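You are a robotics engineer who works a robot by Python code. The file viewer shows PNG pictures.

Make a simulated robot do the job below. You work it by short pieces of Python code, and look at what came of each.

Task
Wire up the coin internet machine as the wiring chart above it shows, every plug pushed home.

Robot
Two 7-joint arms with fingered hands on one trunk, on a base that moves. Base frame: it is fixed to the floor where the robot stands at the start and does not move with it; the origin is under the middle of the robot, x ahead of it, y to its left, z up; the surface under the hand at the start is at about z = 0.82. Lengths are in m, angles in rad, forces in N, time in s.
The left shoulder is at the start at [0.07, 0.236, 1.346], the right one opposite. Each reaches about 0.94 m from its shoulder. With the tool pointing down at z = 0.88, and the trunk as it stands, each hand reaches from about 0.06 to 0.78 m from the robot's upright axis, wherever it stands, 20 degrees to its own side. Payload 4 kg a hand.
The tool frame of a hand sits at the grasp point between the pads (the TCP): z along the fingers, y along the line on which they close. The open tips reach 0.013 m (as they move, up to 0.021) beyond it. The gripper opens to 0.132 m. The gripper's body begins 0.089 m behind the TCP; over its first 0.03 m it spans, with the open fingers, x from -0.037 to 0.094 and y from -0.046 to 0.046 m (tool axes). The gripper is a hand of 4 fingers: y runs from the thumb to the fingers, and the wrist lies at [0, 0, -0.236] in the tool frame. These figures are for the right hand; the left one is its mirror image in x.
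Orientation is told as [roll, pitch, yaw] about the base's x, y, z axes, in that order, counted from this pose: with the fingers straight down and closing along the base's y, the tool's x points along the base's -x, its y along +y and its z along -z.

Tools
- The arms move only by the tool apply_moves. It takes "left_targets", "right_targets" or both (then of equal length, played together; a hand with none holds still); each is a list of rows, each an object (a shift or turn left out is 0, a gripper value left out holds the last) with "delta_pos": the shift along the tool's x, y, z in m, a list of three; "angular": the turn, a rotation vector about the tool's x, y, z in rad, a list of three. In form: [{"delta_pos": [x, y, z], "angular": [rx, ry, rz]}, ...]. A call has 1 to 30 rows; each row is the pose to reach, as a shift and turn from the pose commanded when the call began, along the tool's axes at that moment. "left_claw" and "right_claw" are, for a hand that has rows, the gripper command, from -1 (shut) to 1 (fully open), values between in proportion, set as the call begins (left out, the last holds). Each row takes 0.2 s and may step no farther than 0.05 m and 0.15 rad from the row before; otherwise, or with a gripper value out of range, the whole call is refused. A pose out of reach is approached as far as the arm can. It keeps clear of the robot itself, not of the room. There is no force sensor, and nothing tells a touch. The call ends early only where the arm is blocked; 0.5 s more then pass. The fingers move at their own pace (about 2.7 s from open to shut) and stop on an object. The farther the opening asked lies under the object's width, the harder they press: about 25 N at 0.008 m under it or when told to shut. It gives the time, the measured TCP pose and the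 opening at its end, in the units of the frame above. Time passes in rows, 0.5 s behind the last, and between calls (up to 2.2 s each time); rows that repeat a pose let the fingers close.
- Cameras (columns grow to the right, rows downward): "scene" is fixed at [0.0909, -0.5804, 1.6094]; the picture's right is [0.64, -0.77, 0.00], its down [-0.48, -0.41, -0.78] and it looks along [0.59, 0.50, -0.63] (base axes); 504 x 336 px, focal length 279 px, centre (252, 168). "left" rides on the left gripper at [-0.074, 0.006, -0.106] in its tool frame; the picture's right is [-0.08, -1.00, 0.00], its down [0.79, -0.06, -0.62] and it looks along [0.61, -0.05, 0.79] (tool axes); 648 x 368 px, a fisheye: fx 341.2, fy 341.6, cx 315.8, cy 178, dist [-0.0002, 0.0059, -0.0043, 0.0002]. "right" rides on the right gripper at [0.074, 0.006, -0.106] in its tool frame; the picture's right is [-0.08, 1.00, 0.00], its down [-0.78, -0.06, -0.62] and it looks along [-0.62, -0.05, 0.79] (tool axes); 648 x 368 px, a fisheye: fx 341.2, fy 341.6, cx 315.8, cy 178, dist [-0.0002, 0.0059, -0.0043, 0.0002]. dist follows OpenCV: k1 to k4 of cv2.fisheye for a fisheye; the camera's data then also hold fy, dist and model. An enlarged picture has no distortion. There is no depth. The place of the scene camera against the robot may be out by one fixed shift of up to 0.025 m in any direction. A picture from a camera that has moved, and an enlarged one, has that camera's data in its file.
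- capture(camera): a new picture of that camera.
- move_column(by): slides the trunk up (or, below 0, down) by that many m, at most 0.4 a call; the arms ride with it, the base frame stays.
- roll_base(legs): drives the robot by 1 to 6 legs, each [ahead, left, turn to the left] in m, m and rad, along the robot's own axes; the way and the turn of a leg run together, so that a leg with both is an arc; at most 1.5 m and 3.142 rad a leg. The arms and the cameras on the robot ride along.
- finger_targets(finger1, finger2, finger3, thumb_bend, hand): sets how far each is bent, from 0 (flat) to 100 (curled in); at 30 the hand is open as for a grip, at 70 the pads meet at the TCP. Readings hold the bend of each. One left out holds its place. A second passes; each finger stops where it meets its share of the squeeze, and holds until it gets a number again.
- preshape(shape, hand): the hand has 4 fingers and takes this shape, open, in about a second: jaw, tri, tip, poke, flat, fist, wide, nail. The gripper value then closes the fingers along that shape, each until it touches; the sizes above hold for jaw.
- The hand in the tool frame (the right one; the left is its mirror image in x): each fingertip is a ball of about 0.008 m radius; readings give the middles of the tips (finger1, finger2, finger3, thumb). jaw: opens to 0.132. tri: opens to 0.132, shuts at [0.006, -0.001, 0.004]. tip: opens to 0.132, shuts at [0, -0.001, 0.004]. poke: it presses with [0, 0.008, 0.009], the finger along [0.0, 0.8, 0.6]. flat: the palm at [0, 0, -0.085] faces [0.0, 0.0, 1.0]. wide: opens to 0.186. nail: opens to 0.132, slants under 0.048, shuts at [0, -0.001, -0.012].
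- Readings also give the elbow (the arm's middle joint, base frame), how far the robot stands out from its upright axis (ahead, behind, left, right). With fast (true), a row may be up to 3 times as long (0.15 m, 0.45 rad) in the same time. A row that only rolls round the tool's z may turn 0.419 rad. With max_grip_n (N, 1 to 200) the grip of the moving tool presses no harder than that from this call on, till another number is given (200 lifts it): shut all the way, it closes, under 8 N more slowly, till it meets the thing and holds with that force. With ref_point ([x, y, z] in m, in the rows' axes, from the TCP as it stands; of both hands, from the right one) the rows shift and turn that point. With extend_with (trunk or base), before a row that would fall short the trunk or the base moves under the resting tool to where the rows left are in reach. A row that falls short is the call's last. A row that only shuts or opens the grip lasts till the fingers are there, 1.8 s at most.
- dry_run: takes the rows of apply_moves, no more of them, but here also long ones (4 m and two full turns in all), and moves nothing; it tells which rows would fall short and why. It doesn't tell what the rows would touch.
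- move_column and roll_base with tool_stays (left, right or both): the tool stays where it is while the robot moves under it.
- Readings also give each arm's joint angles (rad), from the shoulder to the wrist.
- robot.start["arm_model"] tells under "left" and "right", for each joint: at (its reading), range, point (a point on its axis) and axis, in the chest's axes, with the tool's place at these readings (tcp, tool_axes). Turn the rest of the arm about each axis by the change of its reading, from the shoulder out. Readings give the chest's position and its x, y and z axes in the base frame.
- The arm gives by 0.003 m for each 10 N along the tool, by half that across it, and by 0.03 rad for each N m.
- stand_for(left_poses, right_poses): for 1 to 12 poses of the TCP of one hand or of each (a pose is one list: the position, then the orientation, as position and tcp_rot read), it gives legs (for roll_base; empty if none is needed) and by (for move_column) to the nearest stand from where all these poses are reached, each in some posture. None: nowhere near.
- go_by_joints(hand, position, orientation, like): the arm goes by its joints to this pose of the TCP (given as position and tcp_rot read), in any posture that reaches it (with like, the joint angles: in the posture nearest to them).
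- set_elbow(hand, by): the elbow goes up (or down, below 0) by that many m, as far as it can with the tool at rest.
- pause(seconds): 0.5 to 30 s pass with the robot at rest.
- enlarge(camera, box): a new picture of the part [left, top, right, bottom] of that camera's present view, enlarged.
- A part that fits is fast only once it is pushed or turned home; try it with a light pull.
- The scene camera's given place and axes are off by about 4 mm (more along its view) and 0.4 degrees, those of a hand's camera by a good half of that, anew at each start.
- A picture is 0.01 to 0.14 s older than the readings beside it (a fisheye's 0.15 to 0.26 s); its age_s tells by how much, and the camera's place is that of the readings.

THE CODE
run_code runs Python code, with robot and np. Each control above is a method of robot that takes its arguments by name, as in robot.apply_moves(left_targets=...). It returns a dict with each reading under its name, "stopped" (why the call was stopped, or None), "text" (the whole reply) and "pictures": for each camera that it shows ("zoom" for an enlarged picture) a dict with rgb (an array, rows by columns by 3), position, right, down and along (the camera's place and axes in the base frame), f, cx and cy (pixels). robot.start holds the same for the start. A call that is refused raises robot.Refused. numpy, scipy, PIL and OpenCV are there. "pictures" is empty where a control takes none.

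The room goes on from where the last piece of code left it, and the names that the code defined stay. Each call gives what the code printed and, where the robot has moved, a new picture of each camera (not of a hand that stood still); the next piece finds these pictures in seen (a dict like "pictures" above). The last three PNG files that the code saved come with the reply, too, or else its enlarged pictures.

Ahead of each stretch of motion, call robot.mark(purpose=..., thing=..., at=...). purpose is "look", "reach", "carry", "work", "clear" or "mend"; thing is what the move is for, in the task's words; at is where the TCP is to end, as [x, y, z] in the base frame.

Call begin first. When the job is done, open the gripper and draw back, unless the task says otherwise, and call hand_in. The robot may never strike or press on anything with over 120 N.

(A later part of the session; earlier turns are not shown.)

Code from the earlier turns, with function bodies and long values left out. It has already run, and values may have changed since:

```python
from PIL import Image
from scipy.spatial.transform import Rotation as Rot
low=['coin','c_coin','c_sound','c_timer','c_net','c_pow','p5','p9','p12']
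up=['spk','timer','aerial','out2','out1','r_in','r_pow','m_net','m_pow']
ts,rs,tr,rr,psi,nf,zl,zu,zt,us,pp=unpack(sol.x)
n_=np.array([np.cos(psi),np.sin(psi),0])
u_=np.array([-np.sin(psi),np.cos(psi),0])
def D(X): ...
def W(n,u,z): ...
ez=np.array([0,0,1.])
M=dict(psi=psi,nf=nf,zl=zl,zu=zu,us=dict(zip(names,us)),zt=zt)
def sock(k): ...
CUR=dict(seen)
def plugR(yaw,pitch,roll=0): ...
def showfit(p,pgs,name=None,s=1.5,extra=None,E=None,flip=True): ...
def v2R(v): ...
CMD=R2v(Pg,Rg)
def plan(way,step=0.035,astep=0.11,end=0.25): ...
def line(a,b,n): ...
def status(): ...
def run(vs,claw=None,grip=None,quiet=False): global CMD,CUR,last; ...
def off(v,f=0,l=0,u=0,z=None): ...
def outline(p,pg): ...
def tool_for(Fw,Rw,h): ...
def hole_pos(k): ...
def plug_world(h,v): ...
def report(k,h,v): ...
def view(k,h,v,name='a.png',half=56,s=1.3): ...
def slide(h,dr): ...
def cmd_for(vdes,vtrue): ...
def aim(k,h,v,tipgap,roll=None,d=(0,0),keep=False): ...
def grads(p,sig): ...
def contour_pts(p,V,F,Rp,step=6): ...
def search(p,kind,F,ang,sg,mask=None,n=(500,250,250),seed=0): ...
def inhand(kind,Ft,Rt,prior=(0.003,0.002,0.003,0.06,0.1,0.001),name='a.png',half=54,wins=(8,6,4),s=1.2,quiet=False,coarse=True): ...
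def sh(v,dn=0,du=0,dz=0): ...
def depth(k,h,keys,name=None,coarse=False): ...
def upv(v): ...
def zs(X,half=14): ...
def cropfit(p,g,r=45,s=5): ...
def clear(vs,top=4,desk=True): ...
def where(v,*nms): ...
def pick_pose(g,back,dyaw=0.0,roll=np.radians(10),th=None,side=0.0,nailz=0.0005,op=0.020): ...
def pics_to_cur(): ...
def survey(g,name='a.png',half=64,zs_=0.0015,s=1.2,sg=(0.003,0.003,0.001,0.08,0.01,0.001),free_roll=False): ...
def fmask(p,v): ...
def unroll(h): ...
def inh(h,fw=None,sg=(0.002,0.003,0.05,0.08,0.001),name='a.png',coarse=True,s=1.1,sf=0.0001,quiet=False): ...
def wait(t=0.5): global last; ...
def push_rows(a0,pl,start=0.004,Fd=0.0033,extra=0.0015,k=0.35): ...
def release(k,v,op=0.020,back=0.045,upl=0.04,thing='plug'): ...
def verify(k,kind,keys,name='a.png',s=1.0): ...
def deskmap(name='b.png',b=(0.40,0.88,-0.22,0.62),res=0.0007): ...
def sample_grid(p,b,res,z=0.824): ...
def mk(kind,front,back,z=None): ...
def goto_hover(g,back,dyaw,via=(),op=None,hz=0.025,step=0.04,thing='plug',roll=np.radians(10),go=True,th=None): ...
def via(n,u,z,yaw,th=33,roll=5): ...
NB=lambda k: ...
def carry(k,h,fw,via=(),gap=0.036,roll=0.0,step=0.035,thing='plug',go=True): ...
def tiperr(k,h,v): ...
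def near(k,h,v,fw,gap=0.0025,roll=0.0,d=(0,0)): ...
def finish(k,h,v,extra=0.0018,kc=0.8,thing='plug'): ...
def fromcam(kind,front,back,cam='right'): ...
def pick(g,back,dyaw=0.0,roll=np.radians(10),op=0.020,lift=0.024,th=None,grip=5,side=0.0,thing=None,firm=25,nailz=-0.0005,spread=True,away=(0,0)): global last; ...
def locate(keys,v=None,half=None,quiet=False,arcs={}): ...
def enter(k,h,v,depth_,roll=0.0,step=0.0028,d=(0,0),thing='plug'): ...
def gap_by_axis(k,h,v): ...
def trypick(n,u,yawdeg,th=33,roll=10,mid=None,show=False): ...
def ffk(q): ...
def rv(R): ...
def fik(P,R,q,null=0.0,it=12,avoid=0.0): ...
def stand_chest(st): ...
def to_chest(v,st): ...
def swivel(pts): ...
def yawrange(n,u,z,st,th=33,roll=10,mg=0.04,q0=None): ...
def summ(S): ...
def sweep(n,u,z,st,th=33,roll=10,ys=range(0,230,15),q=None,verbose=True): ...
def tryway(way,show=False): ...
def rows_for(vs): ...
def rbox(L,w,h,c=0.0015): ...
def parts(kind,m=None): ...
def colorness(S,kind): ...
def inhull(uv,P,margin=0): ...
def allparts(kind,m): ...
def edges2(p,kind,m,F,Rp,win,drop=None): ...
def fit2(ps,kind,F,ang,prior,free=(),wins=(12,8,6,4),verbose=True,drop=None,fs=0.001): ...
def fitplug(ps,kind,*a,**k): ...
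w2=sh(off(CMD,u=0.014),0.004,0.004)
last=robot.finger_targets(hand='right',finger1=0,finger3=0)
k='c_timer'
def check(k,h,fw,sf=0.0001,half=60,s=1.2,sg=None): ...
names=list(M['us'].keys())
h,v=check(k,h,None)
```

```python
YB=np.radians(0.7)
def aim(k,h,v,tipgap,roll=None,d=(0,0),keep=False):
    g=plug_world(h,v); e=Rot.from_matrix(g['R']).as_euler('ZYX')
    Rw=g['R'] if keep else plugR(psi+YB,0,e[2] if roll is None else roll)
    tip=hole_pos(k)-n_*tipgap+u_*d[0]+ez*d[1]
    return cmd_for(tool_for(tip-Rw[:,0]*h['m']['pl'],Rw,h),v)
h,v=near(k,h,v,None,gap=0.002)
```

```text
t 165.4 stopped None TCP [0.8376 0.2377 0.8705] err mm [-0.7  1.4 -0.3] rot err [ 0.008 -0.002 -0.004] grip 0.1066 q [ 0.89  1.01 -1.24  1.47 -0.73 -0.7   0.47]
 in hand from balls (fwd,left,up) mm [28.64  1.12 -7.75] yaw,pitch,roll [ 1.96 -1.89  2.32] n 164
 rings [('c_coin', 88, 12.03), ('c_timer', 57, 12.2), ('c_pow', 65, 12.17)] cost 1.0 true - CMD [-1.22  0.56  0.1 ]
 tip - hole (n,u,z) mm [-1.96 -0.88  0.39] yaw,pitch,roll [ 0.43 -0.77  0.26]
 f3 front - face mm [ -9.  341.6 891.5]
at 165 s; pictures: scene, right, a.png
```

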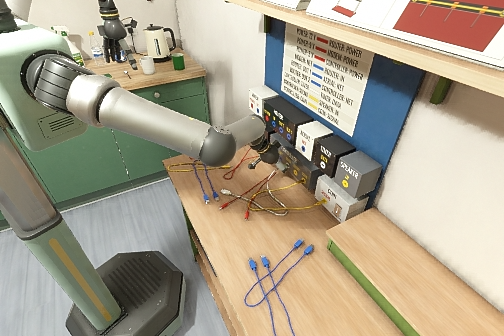

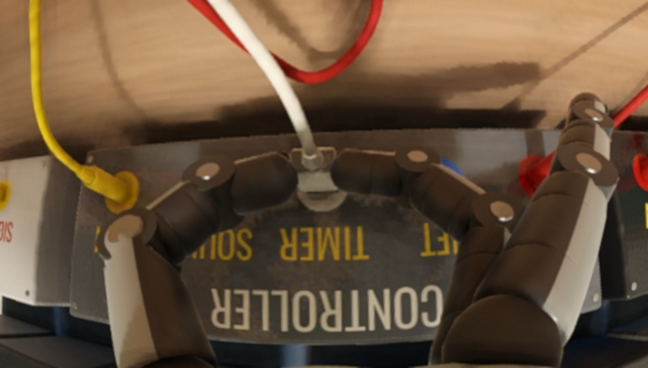

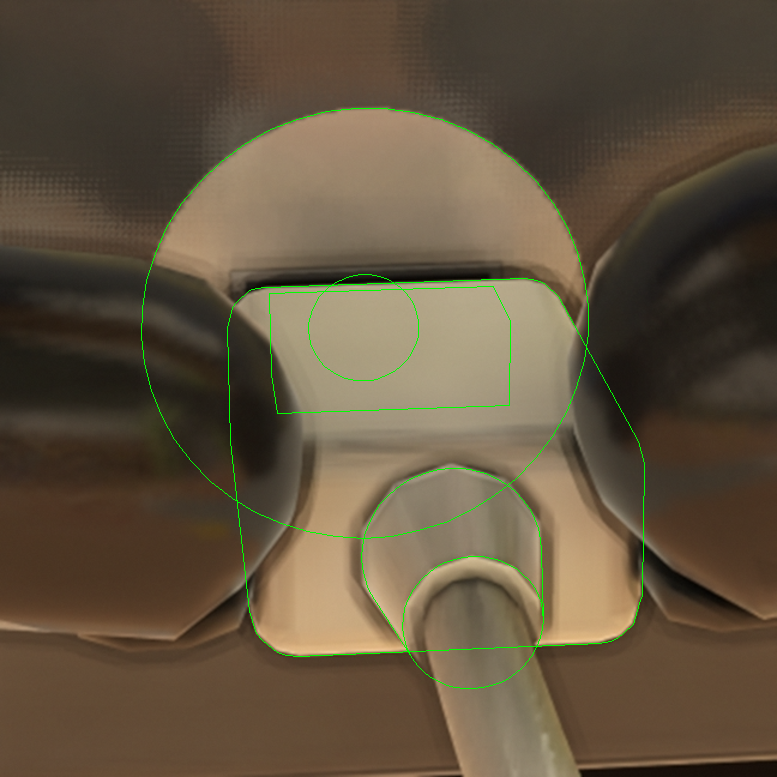

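```python
TN='white plug into controller TIMER'
enter(k,h,v,0.0065,step=0.0025,thing=TN,d=(-0.0001,0))
h2,v=check(k,h,None,sf=0.0015,half=45)
```

```text
t 167.0 stopped None TCP [0.8425 0.2373 0.8696] err mm [-4.2  0.3 -0.4] rot err [0.002 0.002 0.001] grip 0.1066 q [ 0.89  1.   -1.25  1.45 -0.7  -0.7   0.44]
 in hand from balls (fwd,left,up) mm [28.54  1.09 -7.32] yaw,pitch,roll [ 1.71 -1.11  2.08] n 165
 rings [('c_coin', 100, 11.99), ('c_timer', 50, 11.89), ('c_pow', 60, 12.05)] cost 0.62 true - CMD [-5.48  0.33 -0.12]
 tip - hole (n,u,z) mm [ 2.13 -0.16  0.27] yaw,pitch,roll [ 0.85  0.7  -0.56]
 f3 front - face mm [ -6.2 342.4 889.6]
at 167 s; pictures: scene, right, a.png
```

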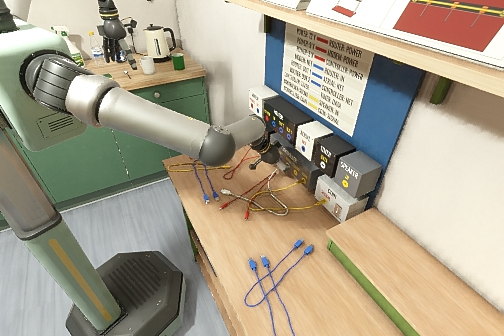

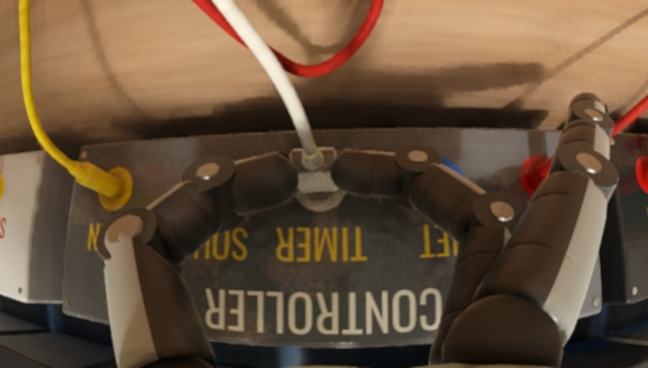

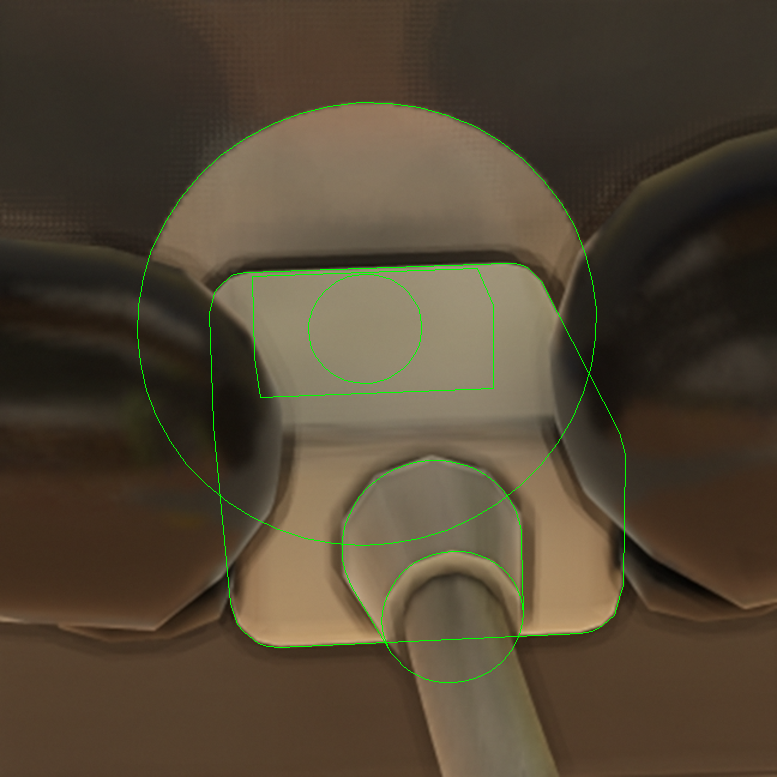

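```python
h3,v=finish(k,h2,v,extra=0.0012,thing=TN); print(gap_by_axis(k,h3,v))
p2=zs(sock(k)-n_*0.01,10); Image.fromarray(p2['rgb']).resize((1008,672),Image.LANCZOS).save('b.png')
```

```text
t 168.6 stopped None TCP [0.8458 0.2376 0.8686] err mm [-7.   0.3 -1.7] rot err [-0.001  0.003  0.002] grip 0.1066 q [ 0.9   0.99 -1.25  1.43 -0.7  -0.69  0.43]
 in hand from balls (fwd,left,up) mm [28.47  0.87 -7.21] yaw,pitch,roll [ 1.14 -1.02  1.66] n 166
 rings [('c_coin', 100, 12.06), ('c_timer', 54, 12.25), ('c_pow', 59, 12.04)] cost 0.81 true - CMD [-7.39  0.47 -0.41]
 tip - hole (n,u,z) mm [6.21 0.06 0.39] yaw,pitch,roll [ 0.32  0.81 -0.97]
 f3 front - face mm [ -2.1 342.9 889.6]
(np.float64(-0.00022469118452237758), np.float64(0.000792596407676469))
at 169 s; pictures: scene, right, a.png, b.png
```

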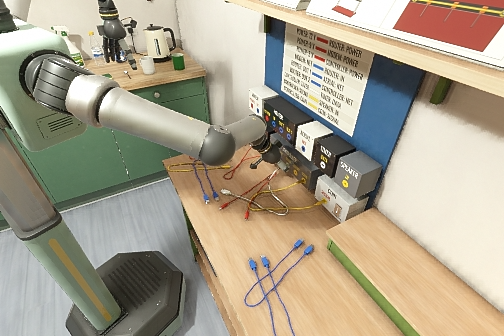

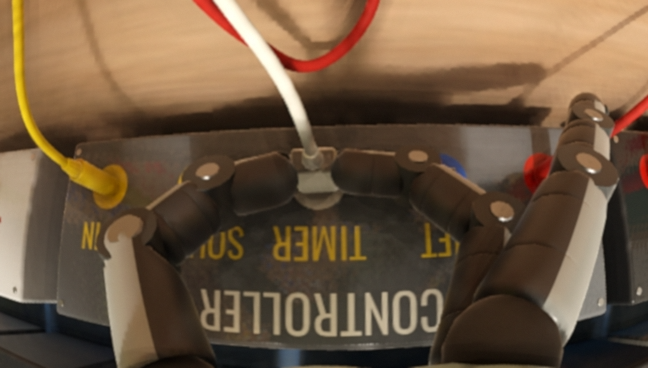

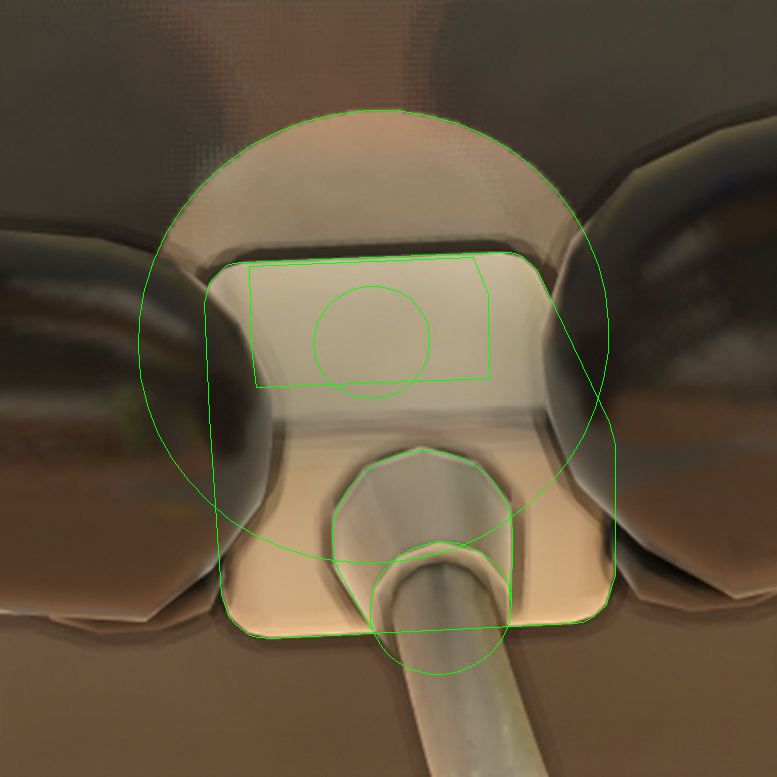

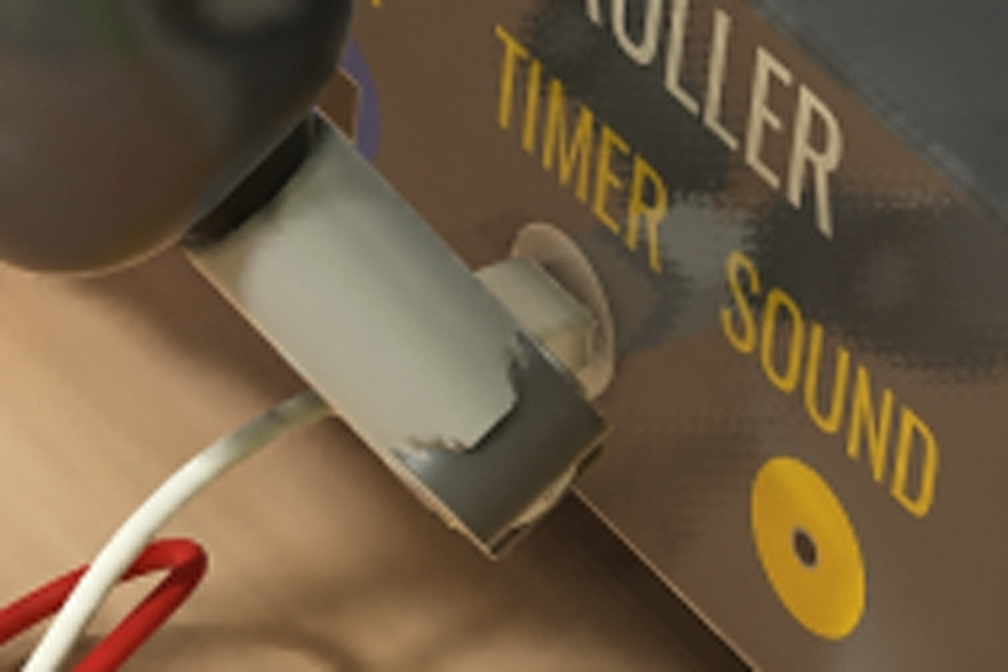

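```python
robot.mark(purpose='work',thing='white plug, light pull check',at=sh(CMD,-0.008)[:3].tolist())
w=sh(CMD,-0.0079,0,-0.0005); run(line(CMD,w,2)+[w],quiet=True); wait()
h4,v=check(k,h3,None,sf=0.0015,half=45); print(gap_by_axis(k,h4,v))
```

```text
t 169.7 stopped None TCP [0.8453 0.2376 0.8689] err mm [ 0.5  0.3 -0.9] rot err [ 0.001 -0.003 -0.004] grip 0.1066 q [ 0.89  1.   -1.24  1.45 -0.7  -0.7   0.44]
 in hand from balls (fwd,left,up) mm [28.63  0.94 -7.57] yaw,pitch,roll [ 1.42 -1.37  1.71] n 165
 rings [('c_coin', 99, 12.11), ('c_timer', 56, 12.24), ('c_pow', 61, 12.11)] cost 0.65 true - CMD [0.24 0.57 0.32]
 tip - hole (n,u,z) mm [6.1  0.12 0.37] yaw,pitch,roll [ 0.32  0.74 -0.75]
 f3 front - face mm [ -2.  342.8 890.2]
(np.float64(-8.997302684946037e-05), np.float64(0.0009037296471215639))
at 170 s; pictures: scene, a.png
```

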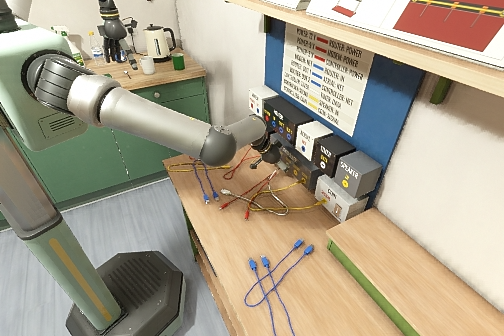

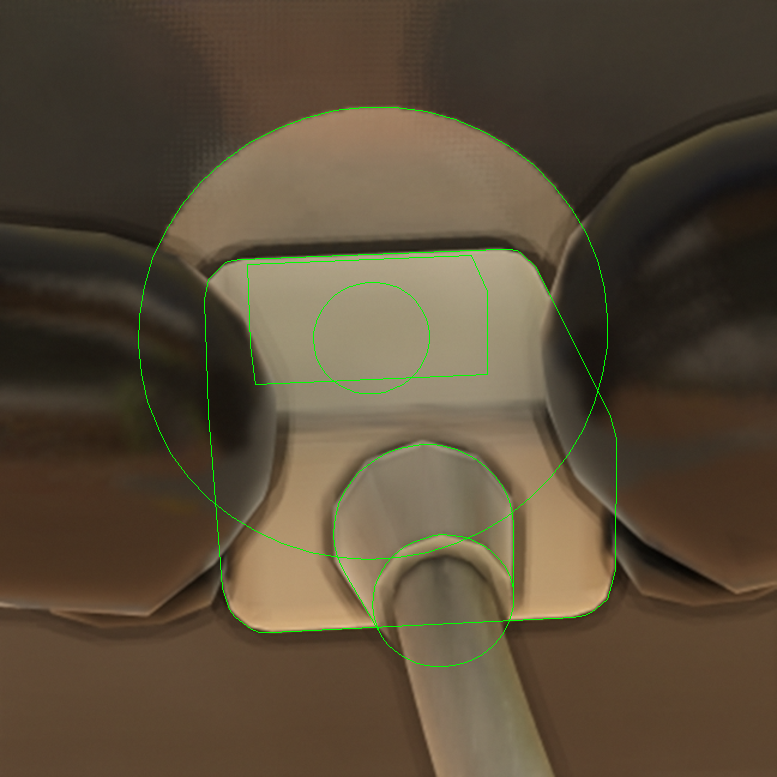

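```python
release(k,v,op=0.022,thing='white plug'); wait()
verify(k,'white',NB(k)); deskmap()
```

```text
t 172.6 stopped None TCP [0.7996 0.2386 0.9096] err mm [-0.8 -0.6 -0.7] rot err [ 0.001 -0.003 -0.001] grip 0.0218 q [ 0.88  1.1  -1.19  1.7  -0.86 -0.78  0.6 ]
t 173.1 stopped None TCP [0.7998 0.2386 0.9094] err mm [-0.6 -0.6 -0.9] rot err [ 0.003 -0.002 -0.001] grip 0.0218 q [ 0.88  1.1  -1.19  1.69 -0.86 -0.78  0.6 ]
c_timer front - hole mm [-1.01  0.11  0.38] [ 0.2  1.8 -0.6]
at 173 s; pictures: scene, right, a.png, b.png
```

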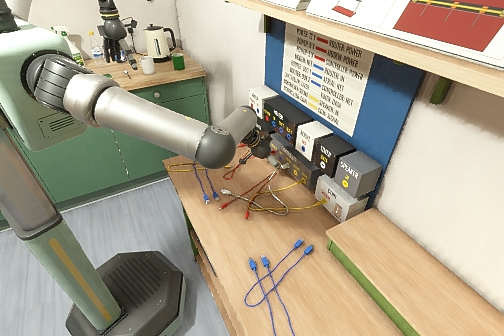

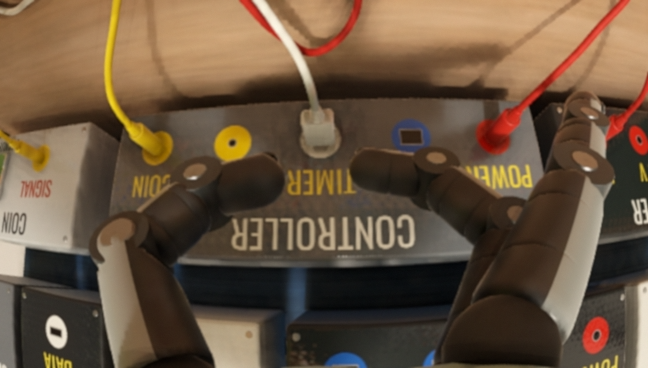

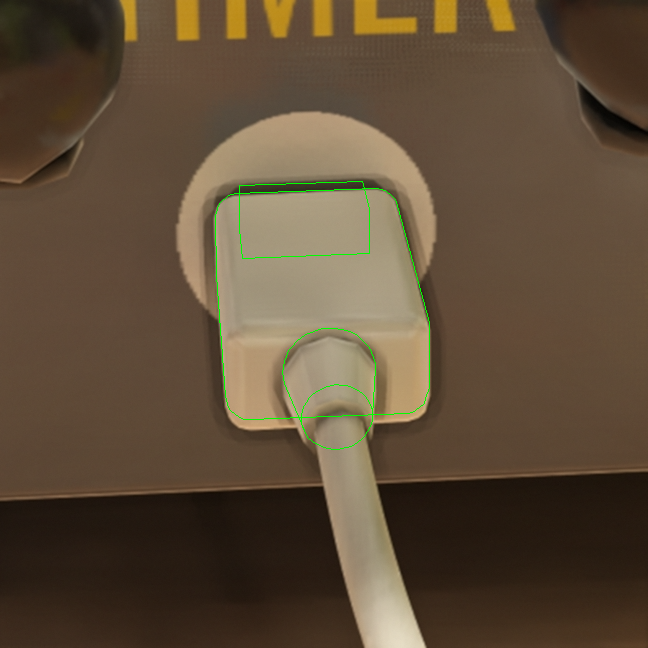

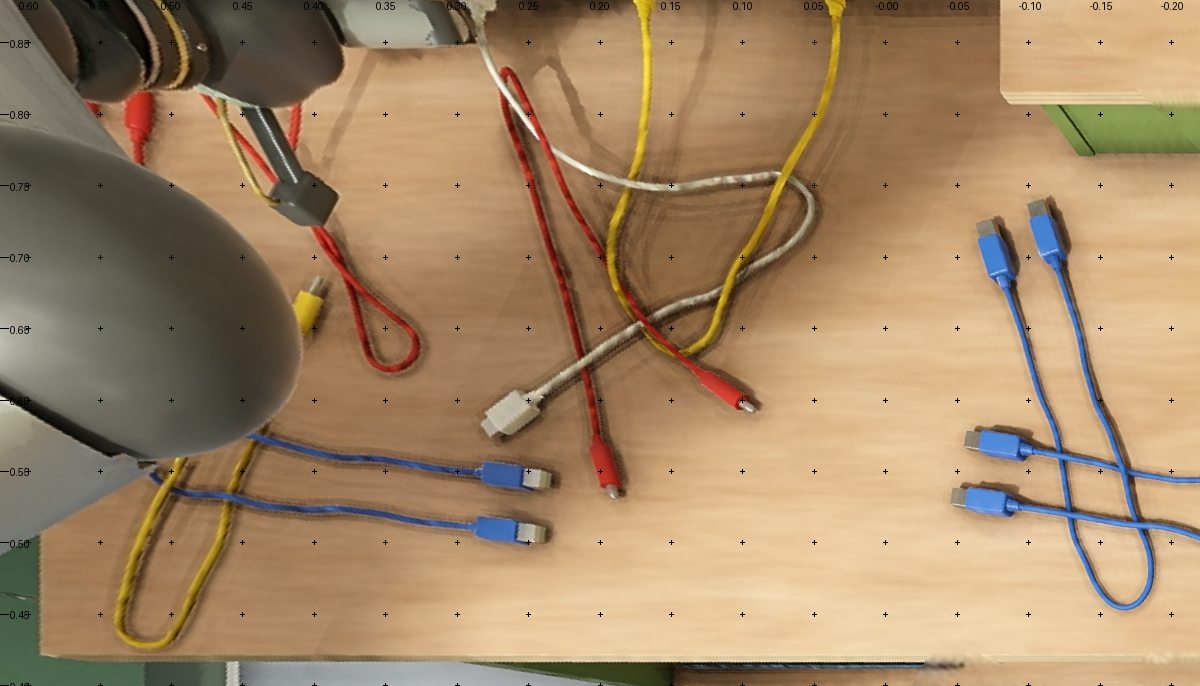

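```python
def scenefit(kind,front,back,half=10,name='a.png',sg=(0.003,0.003,0.0005,0.12,0.04,0.04)):
    g=mk(kind,front,back); p=zs(g['F']-g['R'][:,0]*0.012,half); rect=kind in('blue','white')
    sg=list(sg); 
    if not rect: sg[5]=0.001
    F,ang=search(p,kind,g['F'],g['ang'],sg)
    g=fitplug([p],kind,F,ang,[0.005,0.005,0.0005,0.2,0.06,0.06 if rect else 0.001],wins=(8,6,4))
    if name: showfit(p,[g],name,1.5,flip=False)
    return g
g=scenefit('white',(0.582,0.272),(0.598,0.248),name='b.png')
RW=np.radians(8)
ok=goto_hover(g,0.0275,0,via=[via(0.70,0.27,0.935,40,33,3)],op=0.023,thing='white cable, second plug',roll=RW,go=False); print(ok)
gp=pick_pose(g,0.0275,0,RW,nailz=-0.0005,op=0.0225); where(gp,'ttip','f2tip','f2dip','f1tip','f1dip','f3tip','cam')
```

```text
white F [0.5832 0.2714 0.8242] yaw,pitch,roll deg [126.51  -0.29  -1.17] {} sd [0.38 0.44 0.5 ] [1.11 1.21 1.59] n [99] cost 2.1
 clear mm [('tdip', 'desk', 4.8), ('f1tip', 'desk', 7.4), ('f2dip', 'desk', 15.0), ('f1dip', 'desk', 17.4)]
True
{'ttip': [0.617, 0.261, 0.831], 'f2tip': [0.586, 0.238, 0.835], 'f2dip': [0.574, 0.224, 0.845], 'f1tip': [0.531, 0.173, 0.834], 'f1dip': [0.55, 0.175, 0.847], 'f3tip': [0.511, 0.206, 0.859], 'cam': [0.671, 0.153, 0.874]}
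at 173 s; pictures: scene, b.png
```

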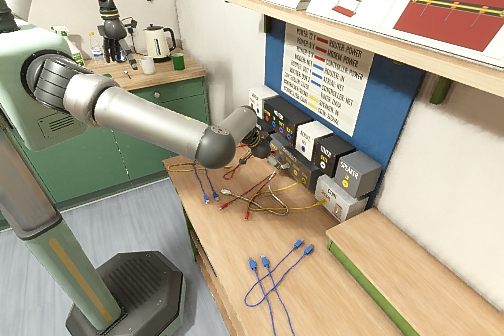

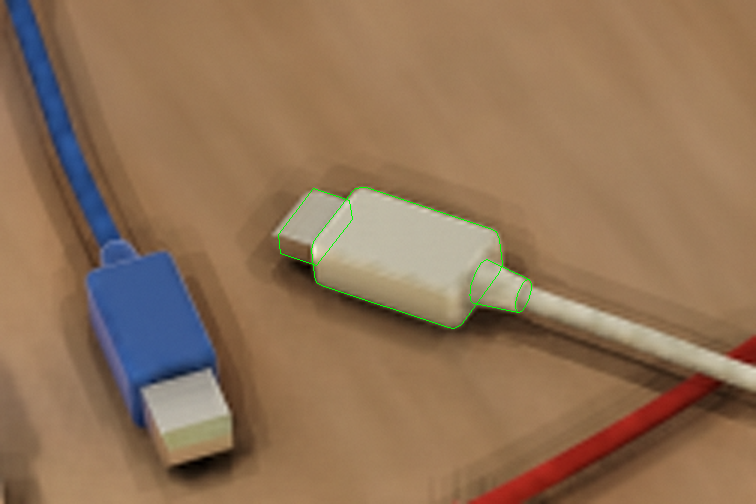

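```python
ok=goto_hover(g,0.0275,np.radians(4),via=[via(0.70,0.27,0.935,40,33,3)],op=0.023,thing='white cable, second plug',roll=RW)
if ok: g=survey(g,sg=(0.003,0.003,0.001,0.05,0.02,0.02),half=50)
```

```text
clear mm [('tdip', 'desk', 4.8), ('f1tip', 'desk', 7.4), ('f2dip', 'desk', 15.0), ('f1dip', 'desk', 17.4)]
t 178.8 stopped None TCP [0.5958 0.2506 0.8485] err mm [-0.3 -2.3 -0.7] rot err [0.002 0.004 0.   ] grip 0.0224 q [ 1.18  1.01 -1.71  1.3  -1.23  0.5  -1.61]
white F [0.5841 0.2686 0.8248] yaw,pitch,roll deg [125.79  -1.41   0.03] {} sd [0.06 0.18 0.09] [0.08 0.11 0.21] n [303] cost 2.4
 from balls [ 26.8  -0.1 -33.6] yaw rel -4.7
at 179 s; pictures: scene, right, a.png
```

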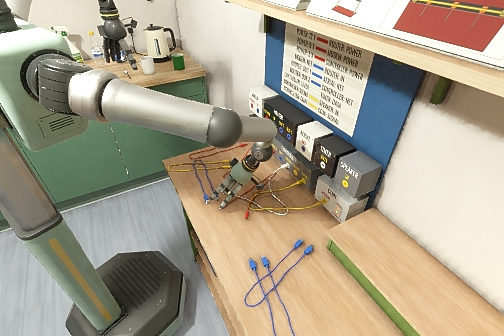

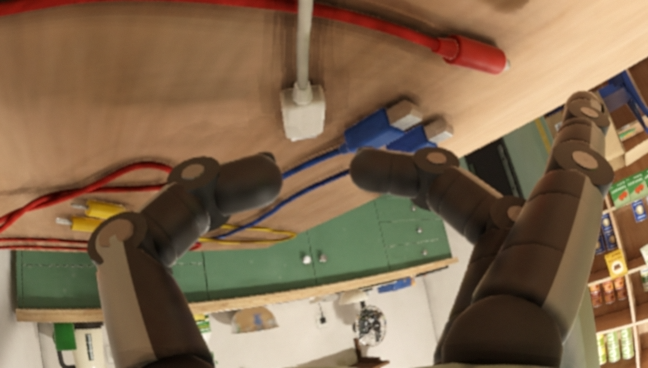

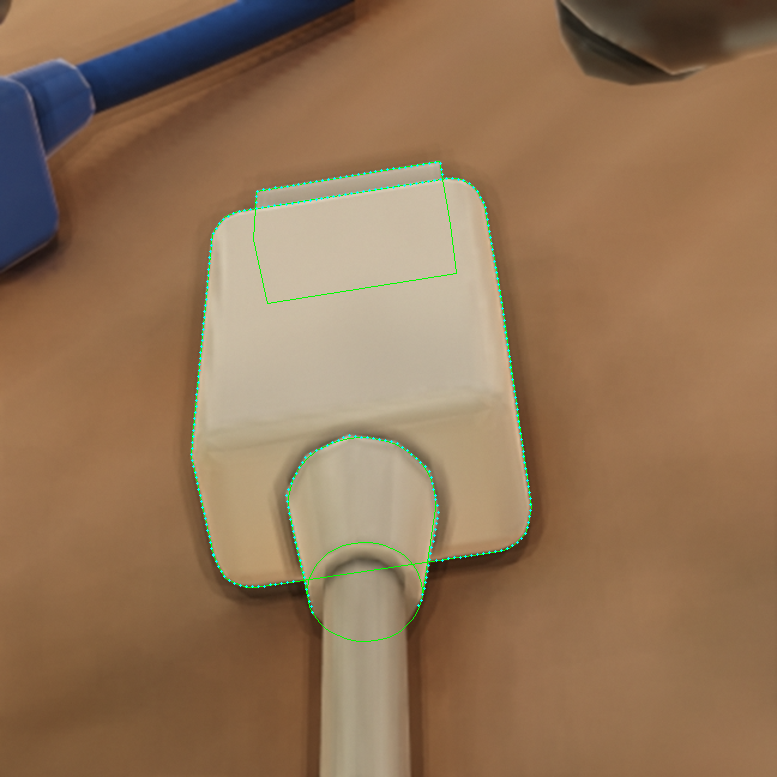

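```python
h=pick(g,0.0275,np.radians(3),roll=RW,op=0.0225,lift=0.022,thing='white cable, second plug',away=(0.004,-0.004))
h=inh(h,0.0285,sg=(0.002,0.003,0.08,0.12,0.1),sf=0.002)
```

```text
clear mm [('tdip', 'desk', 4.0), ('f1tip', 'desk', 6.6), ('f2dip', 'desk', 14.2)]
 down err [-1.4  0.3  0.2] shut err [-1.2  0.5  1.3] grip 0.0127 [11.0, 73.0, 20.0, 55.0]
 firm 0.0081 [[-0.0005, 0.0137, -0.0094], [0.0005, -0.016, -0.0112]]
t 185.2 stopped None TCP [0.5995 0.2455 0.8522] err mm [-1.2 -0.5 -0.4] rot err [ 0.     0.001 -0.002] grip 0.1063 q [ 1.22  1.03 -1.75  1.31 -1.2   0.52 -1.58]
[[0.0236, 0.103, -0.0127], [-0.0005, 0.0137, -0.0094], [-0.0228, 0.1021, -0.0114], [0.0005, -0.016, -0.0112]] [1.0, 72.0, 2.0, 56.0]
 in hand from balls (fwd,left,up) mm [ 29.68  -3.09 -10.  ] yaw,pitch,roll [ -6.15  -0.79 -11.87] n 160
at 185 s; pictures: scene, right, a.png
```

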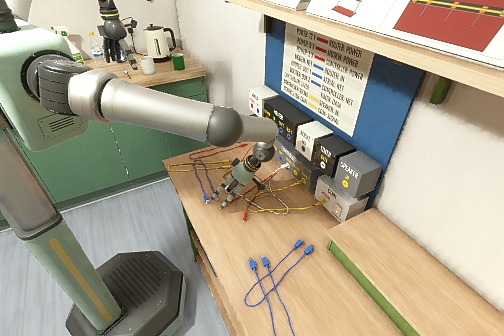

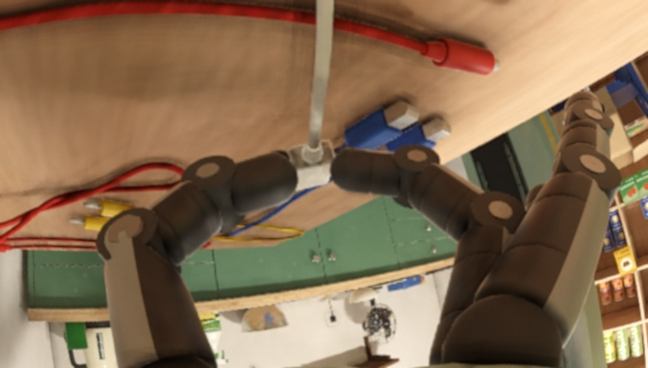

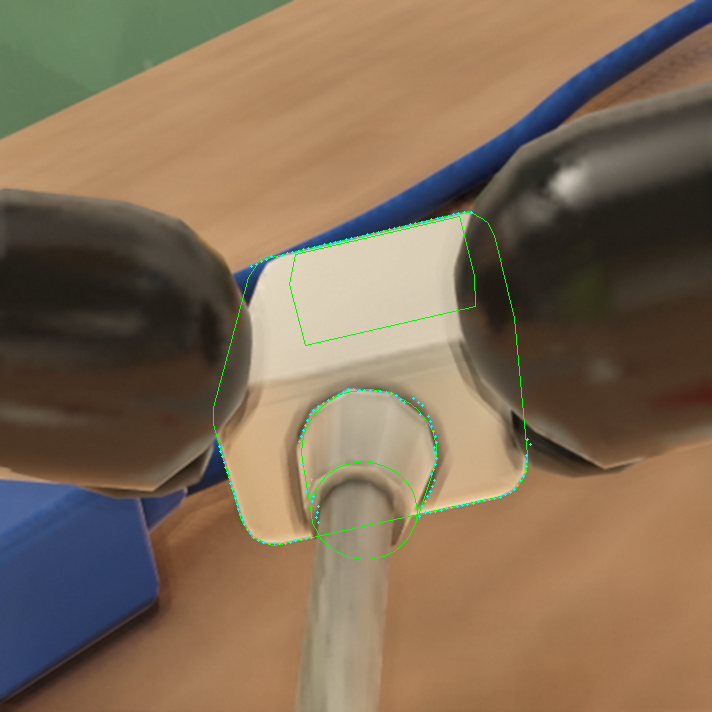

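```python
k='timer'
h,v=carry(k,h,None,via=[via(0.625,0.22,0.925,100,33,8),via(0.70,0.125,0.99,45,33,10)],gap=0.045,step=0.03,thing='white plug to timer DATA')
p2=zs(W(0.72,0.15,0.88),42); Image.fromarray(p2['rgb']).resize((1260,840),Image.LANCZOS).save('b.png')
```

```text
clear mm [('tdip', 'desk', 41.9), ('f1tip', 'desk', 44.4), ('f2dip', 'desk', 52.1)]
t 190.5 stopped None TCP [0.7992 0.0452 1.0081] err mm [-0.5 -1.2 -0.2] rot err [-0.     0.002  0.   ] grip 0.1066 q [ 1.13  1.63 -1.43  1.63 -0.63  0.01  0.34]
 in hand from balls (fwd,left,up) mm [29.4  -3.51 -9.3 ] yaw,pitch,roll [ -7.13   0.89 -11.19] n 168
 rings [('coin', 102, 12.08), ('c_coin', 102, 12.09), ('c_sound', 120, 12.12), ('c_timer', 90, 12.12), ('timer', 84, 12.01), ('aerial', 120, 12.01)] cost 0.77 true - CMD [-0.97 -0.74 -0.21]
 tip - hole (n,u,z) mm [-39.22  -1.67   0.49] yaw,pitch,roll [-1.38  1.31  0.58]
 f3 front - face mm [ -60.7  142.3 1052.6]
at 190 s; pictures: scene, right, a.png, b.png
```

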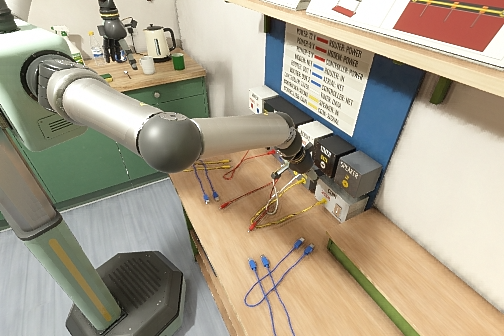

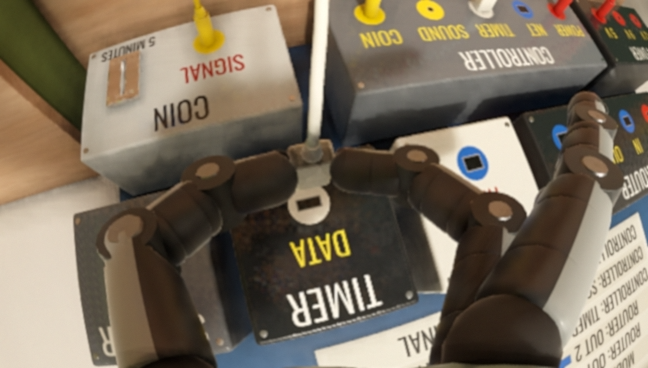

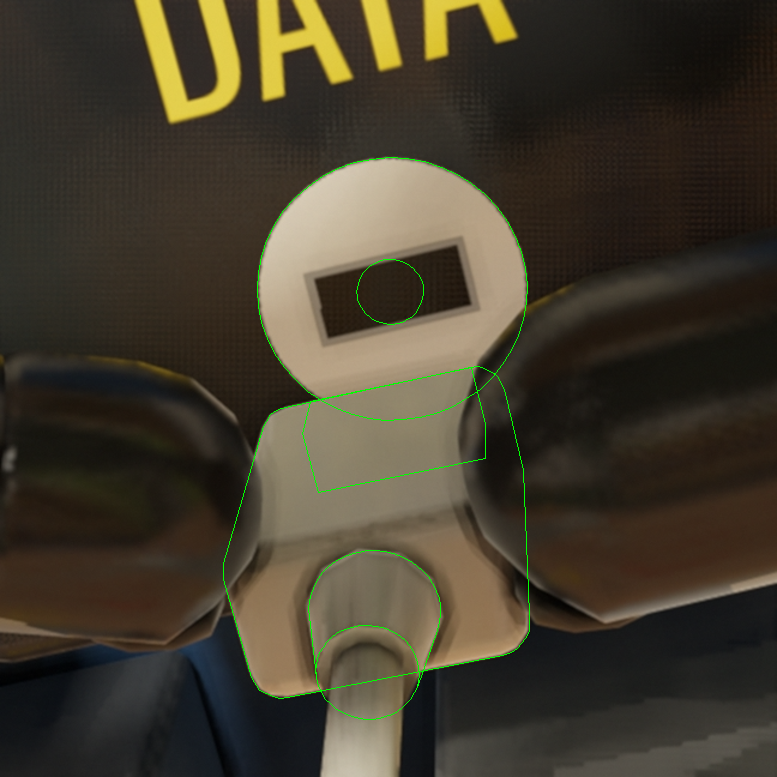

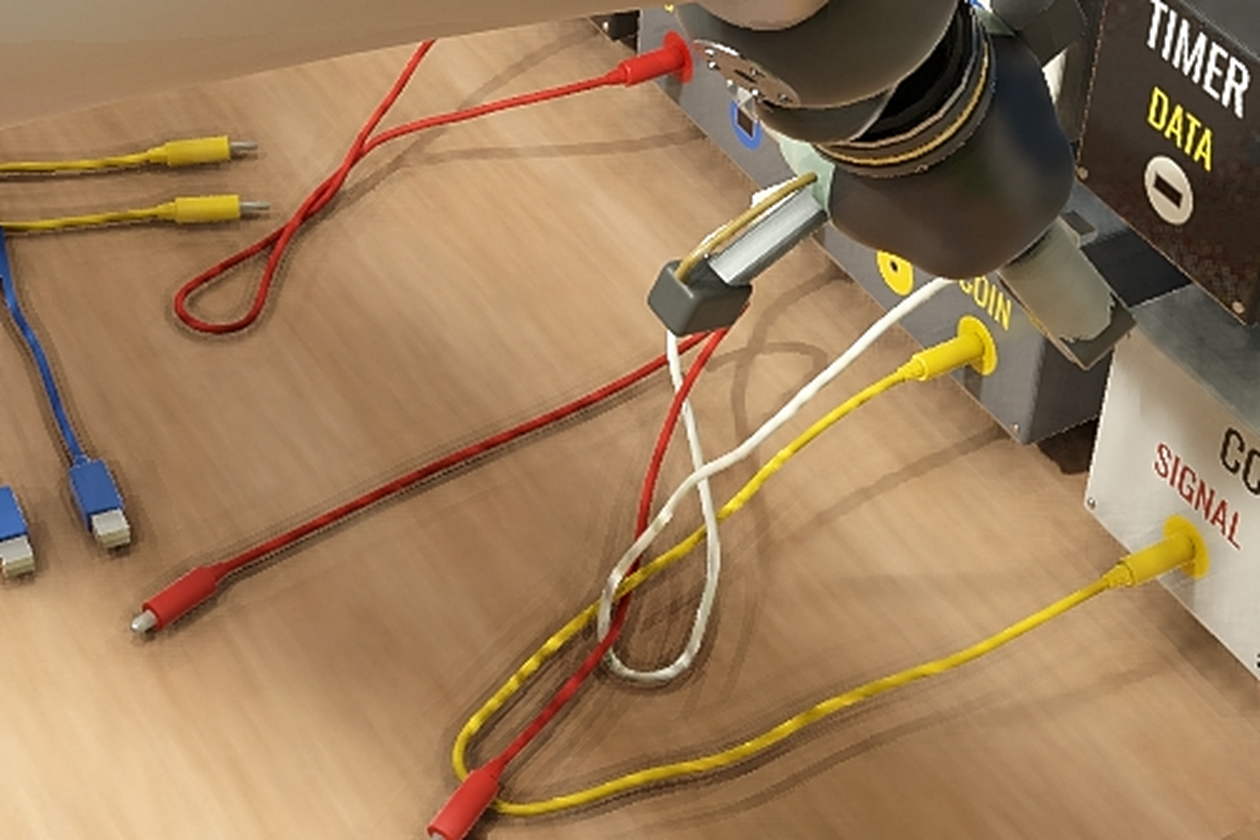

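```python
YB=0.0
TN='white plug into timer DATA'
def near(k,h,v,fw,gap=0.0025,roll=0.0,d=(0,0),step=0.014):
    a=aim(k,h,v,gap,roll=roll,d=d); run(plan([a],step=step),quiet=True); wait()
    return check(k,h,fw,half=45)
h,v=near(k,h,v,None,gap=0.002)
```

```text
t 192.4 stopped None TCP [0.8359 0.0465 1.0068] err mm [-0.9 -0.8 -1.7] rot err [-0.001  0.    -0.004] grip 0.1066 q [ 1.16  1.51 -1.38  1.45 -0.73  0.06  0.27]
 in hand from balls (fwd,left,up) mm [29.45 -3.44 -9.11] yaw,pitch,roll [ -7.08   1.31 -11.06] n 171
 rings [('coin', 102, 12.06), ('spk', 84, 12.06), ('timer', 54, 11.94), ('aerial', 120, 12.01)] cost 1.53 true - CMD [-1.23 -0.3   0.06]
 tip - hole (n,u,z) mm [-2.21  0.36  0.54] yaw,pitch,roll [-0.24  0.45  0.16]
 f3 front - face mm [ -24.7  144.1 1052.2]
at 192 s; pictures: scene, right, a.png
```

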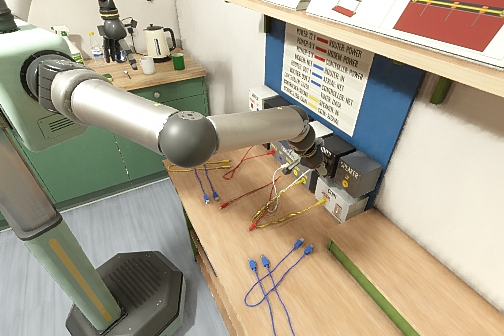

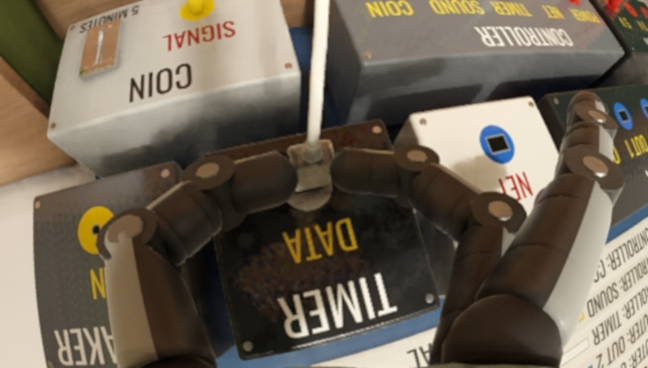

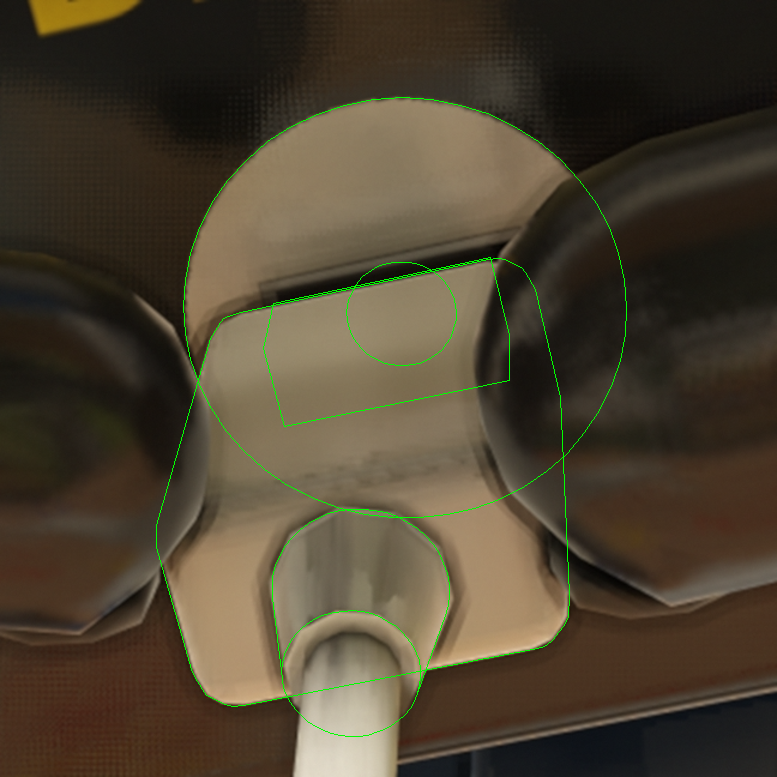

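```python
enter(k,h,v,0.0062,step=0.0025,thing=TN,d=(0,0.0002))
h2,v=check(k,h,None,sf=0.0015,half=45)
```

```text
t 193.9 stopped None TCP [0.8392 0.0467 1.0076] err mm [-6.1 -0.1 -0.8] rot err [ 0.004  0.006 -0.002] grip 0.1065 q [ 1.17  1.48 -1.38  1.41 -0.76  0.07  0.25]
 in hand from balls (fwd,left,up) mm [29.54 -3.25 -8.65] yaw,pitch,roll [ -6.94   2.39 -10.88] n 171
 rings [('coin', 102, 12.12), ('spk', 89, 12.1), ('aerial', 120, 12.05)] cost 0.78 true - CMD [-5.77 -0.57 -0.12]
 tip - hole (n,u,z) mm [ 1.73 -0.11  0.45] yaw,pitch,roll [0.03 0.72 0.24]
 f3 front - face mm [ -20.8  143.4 1051.7]
at 194 s; pictures: scene, right, a.png
```

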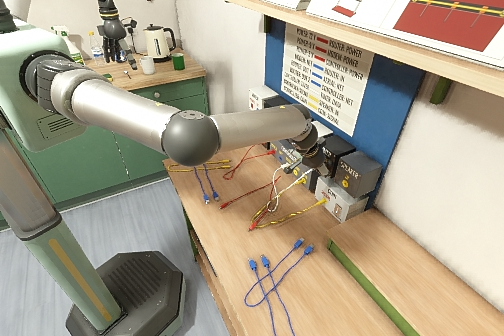

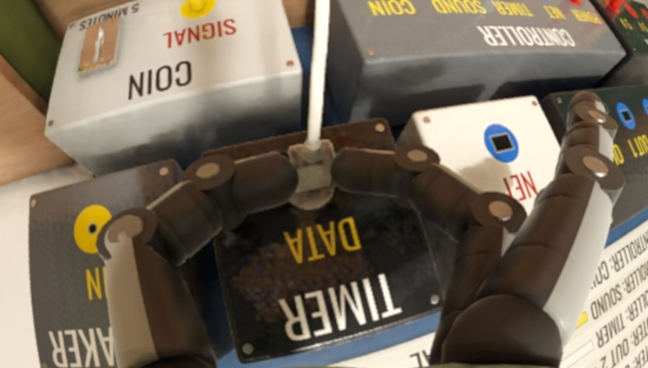

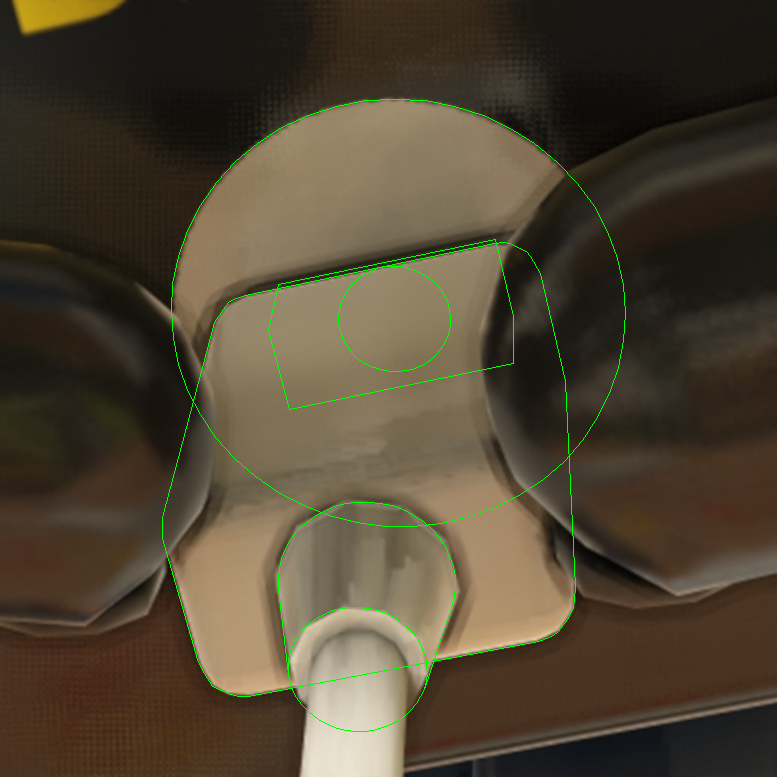

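```python
h3,v=finish(k,h2,v,extra=0.0009,thing=TN); print(gap_by_axis(k,h3,v))
```

```text
t 195.3 stopped None TCP [0.8444 0.0457 1.0087] err mm [-7.  -1.1 -0. ] rot err [ 0.002  0.008 -0.005] grip 0.1065 q [ 1.18  1.46 -1.37  1.38 -0.78  0.08  0.24]
 in hand from balls (fwd,left,up) mm [29.24 -3.21 -8.54] yaw,pitch,roll [ -7.06   2.21 -11.1 ] n 171
 rings [('spk', 99, 12.07), ('timer', 44, 12.35), ('aerial', 120, 11.96)] cost 0.94 true - CMD [-7.44 -0.52 -0.45]
 tip - hole (n,u,z) mm [ 5.94 -0.09  0.52] yaw,pitch,roll [-0.07  0.53 -0.02]
 f3 front - face mm [ -16.3  143.5 1051.6]
(np.float64(-0.00028109828783023607), np.float64(0.0010633176395412102))
at 195 s; pictures: scene, right, a.png
```

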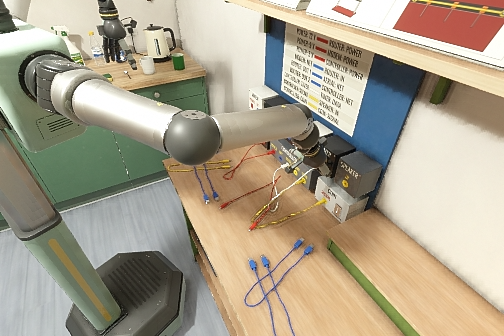

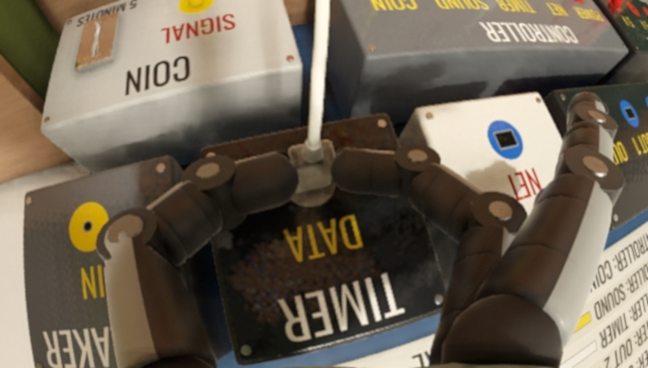

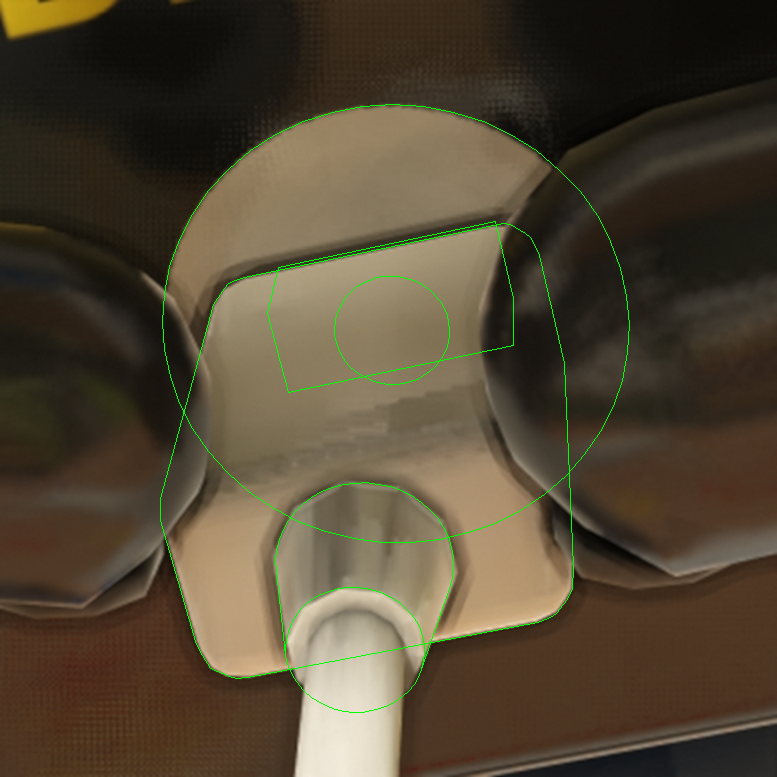

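```python
release(k,v,op=0.022,thing='white plug'); wait()
verify(k,'white',NB(k)); deskmap()
```

```text
t 197.9 stopped None TCP [0.8007 0.0368 1.0457] err mm [ 0.5 -1.4 -2. ] rot err [-0.    -0.    -0.005] grip 0.0224 q [ 1.18  1.64 -1.33  1.6  -0.82  0.06  0.3 ]
t 198.4 stopped None TCP [0.8005 0.0372 1.0461] err mm [ 0.2 -1.  -1.6] rot err [ 0.002  0.002 -0.004] grip 0.0224 q [ 1.18  1.64 -1.33  1.6  -0.82  0.06  0.3 ]
timer front - hole mm [-0.65 -0.06  0.42] [-0.   0.8 -0.3]
at 198 s; pictures: scene, right, a.png, b.png
```

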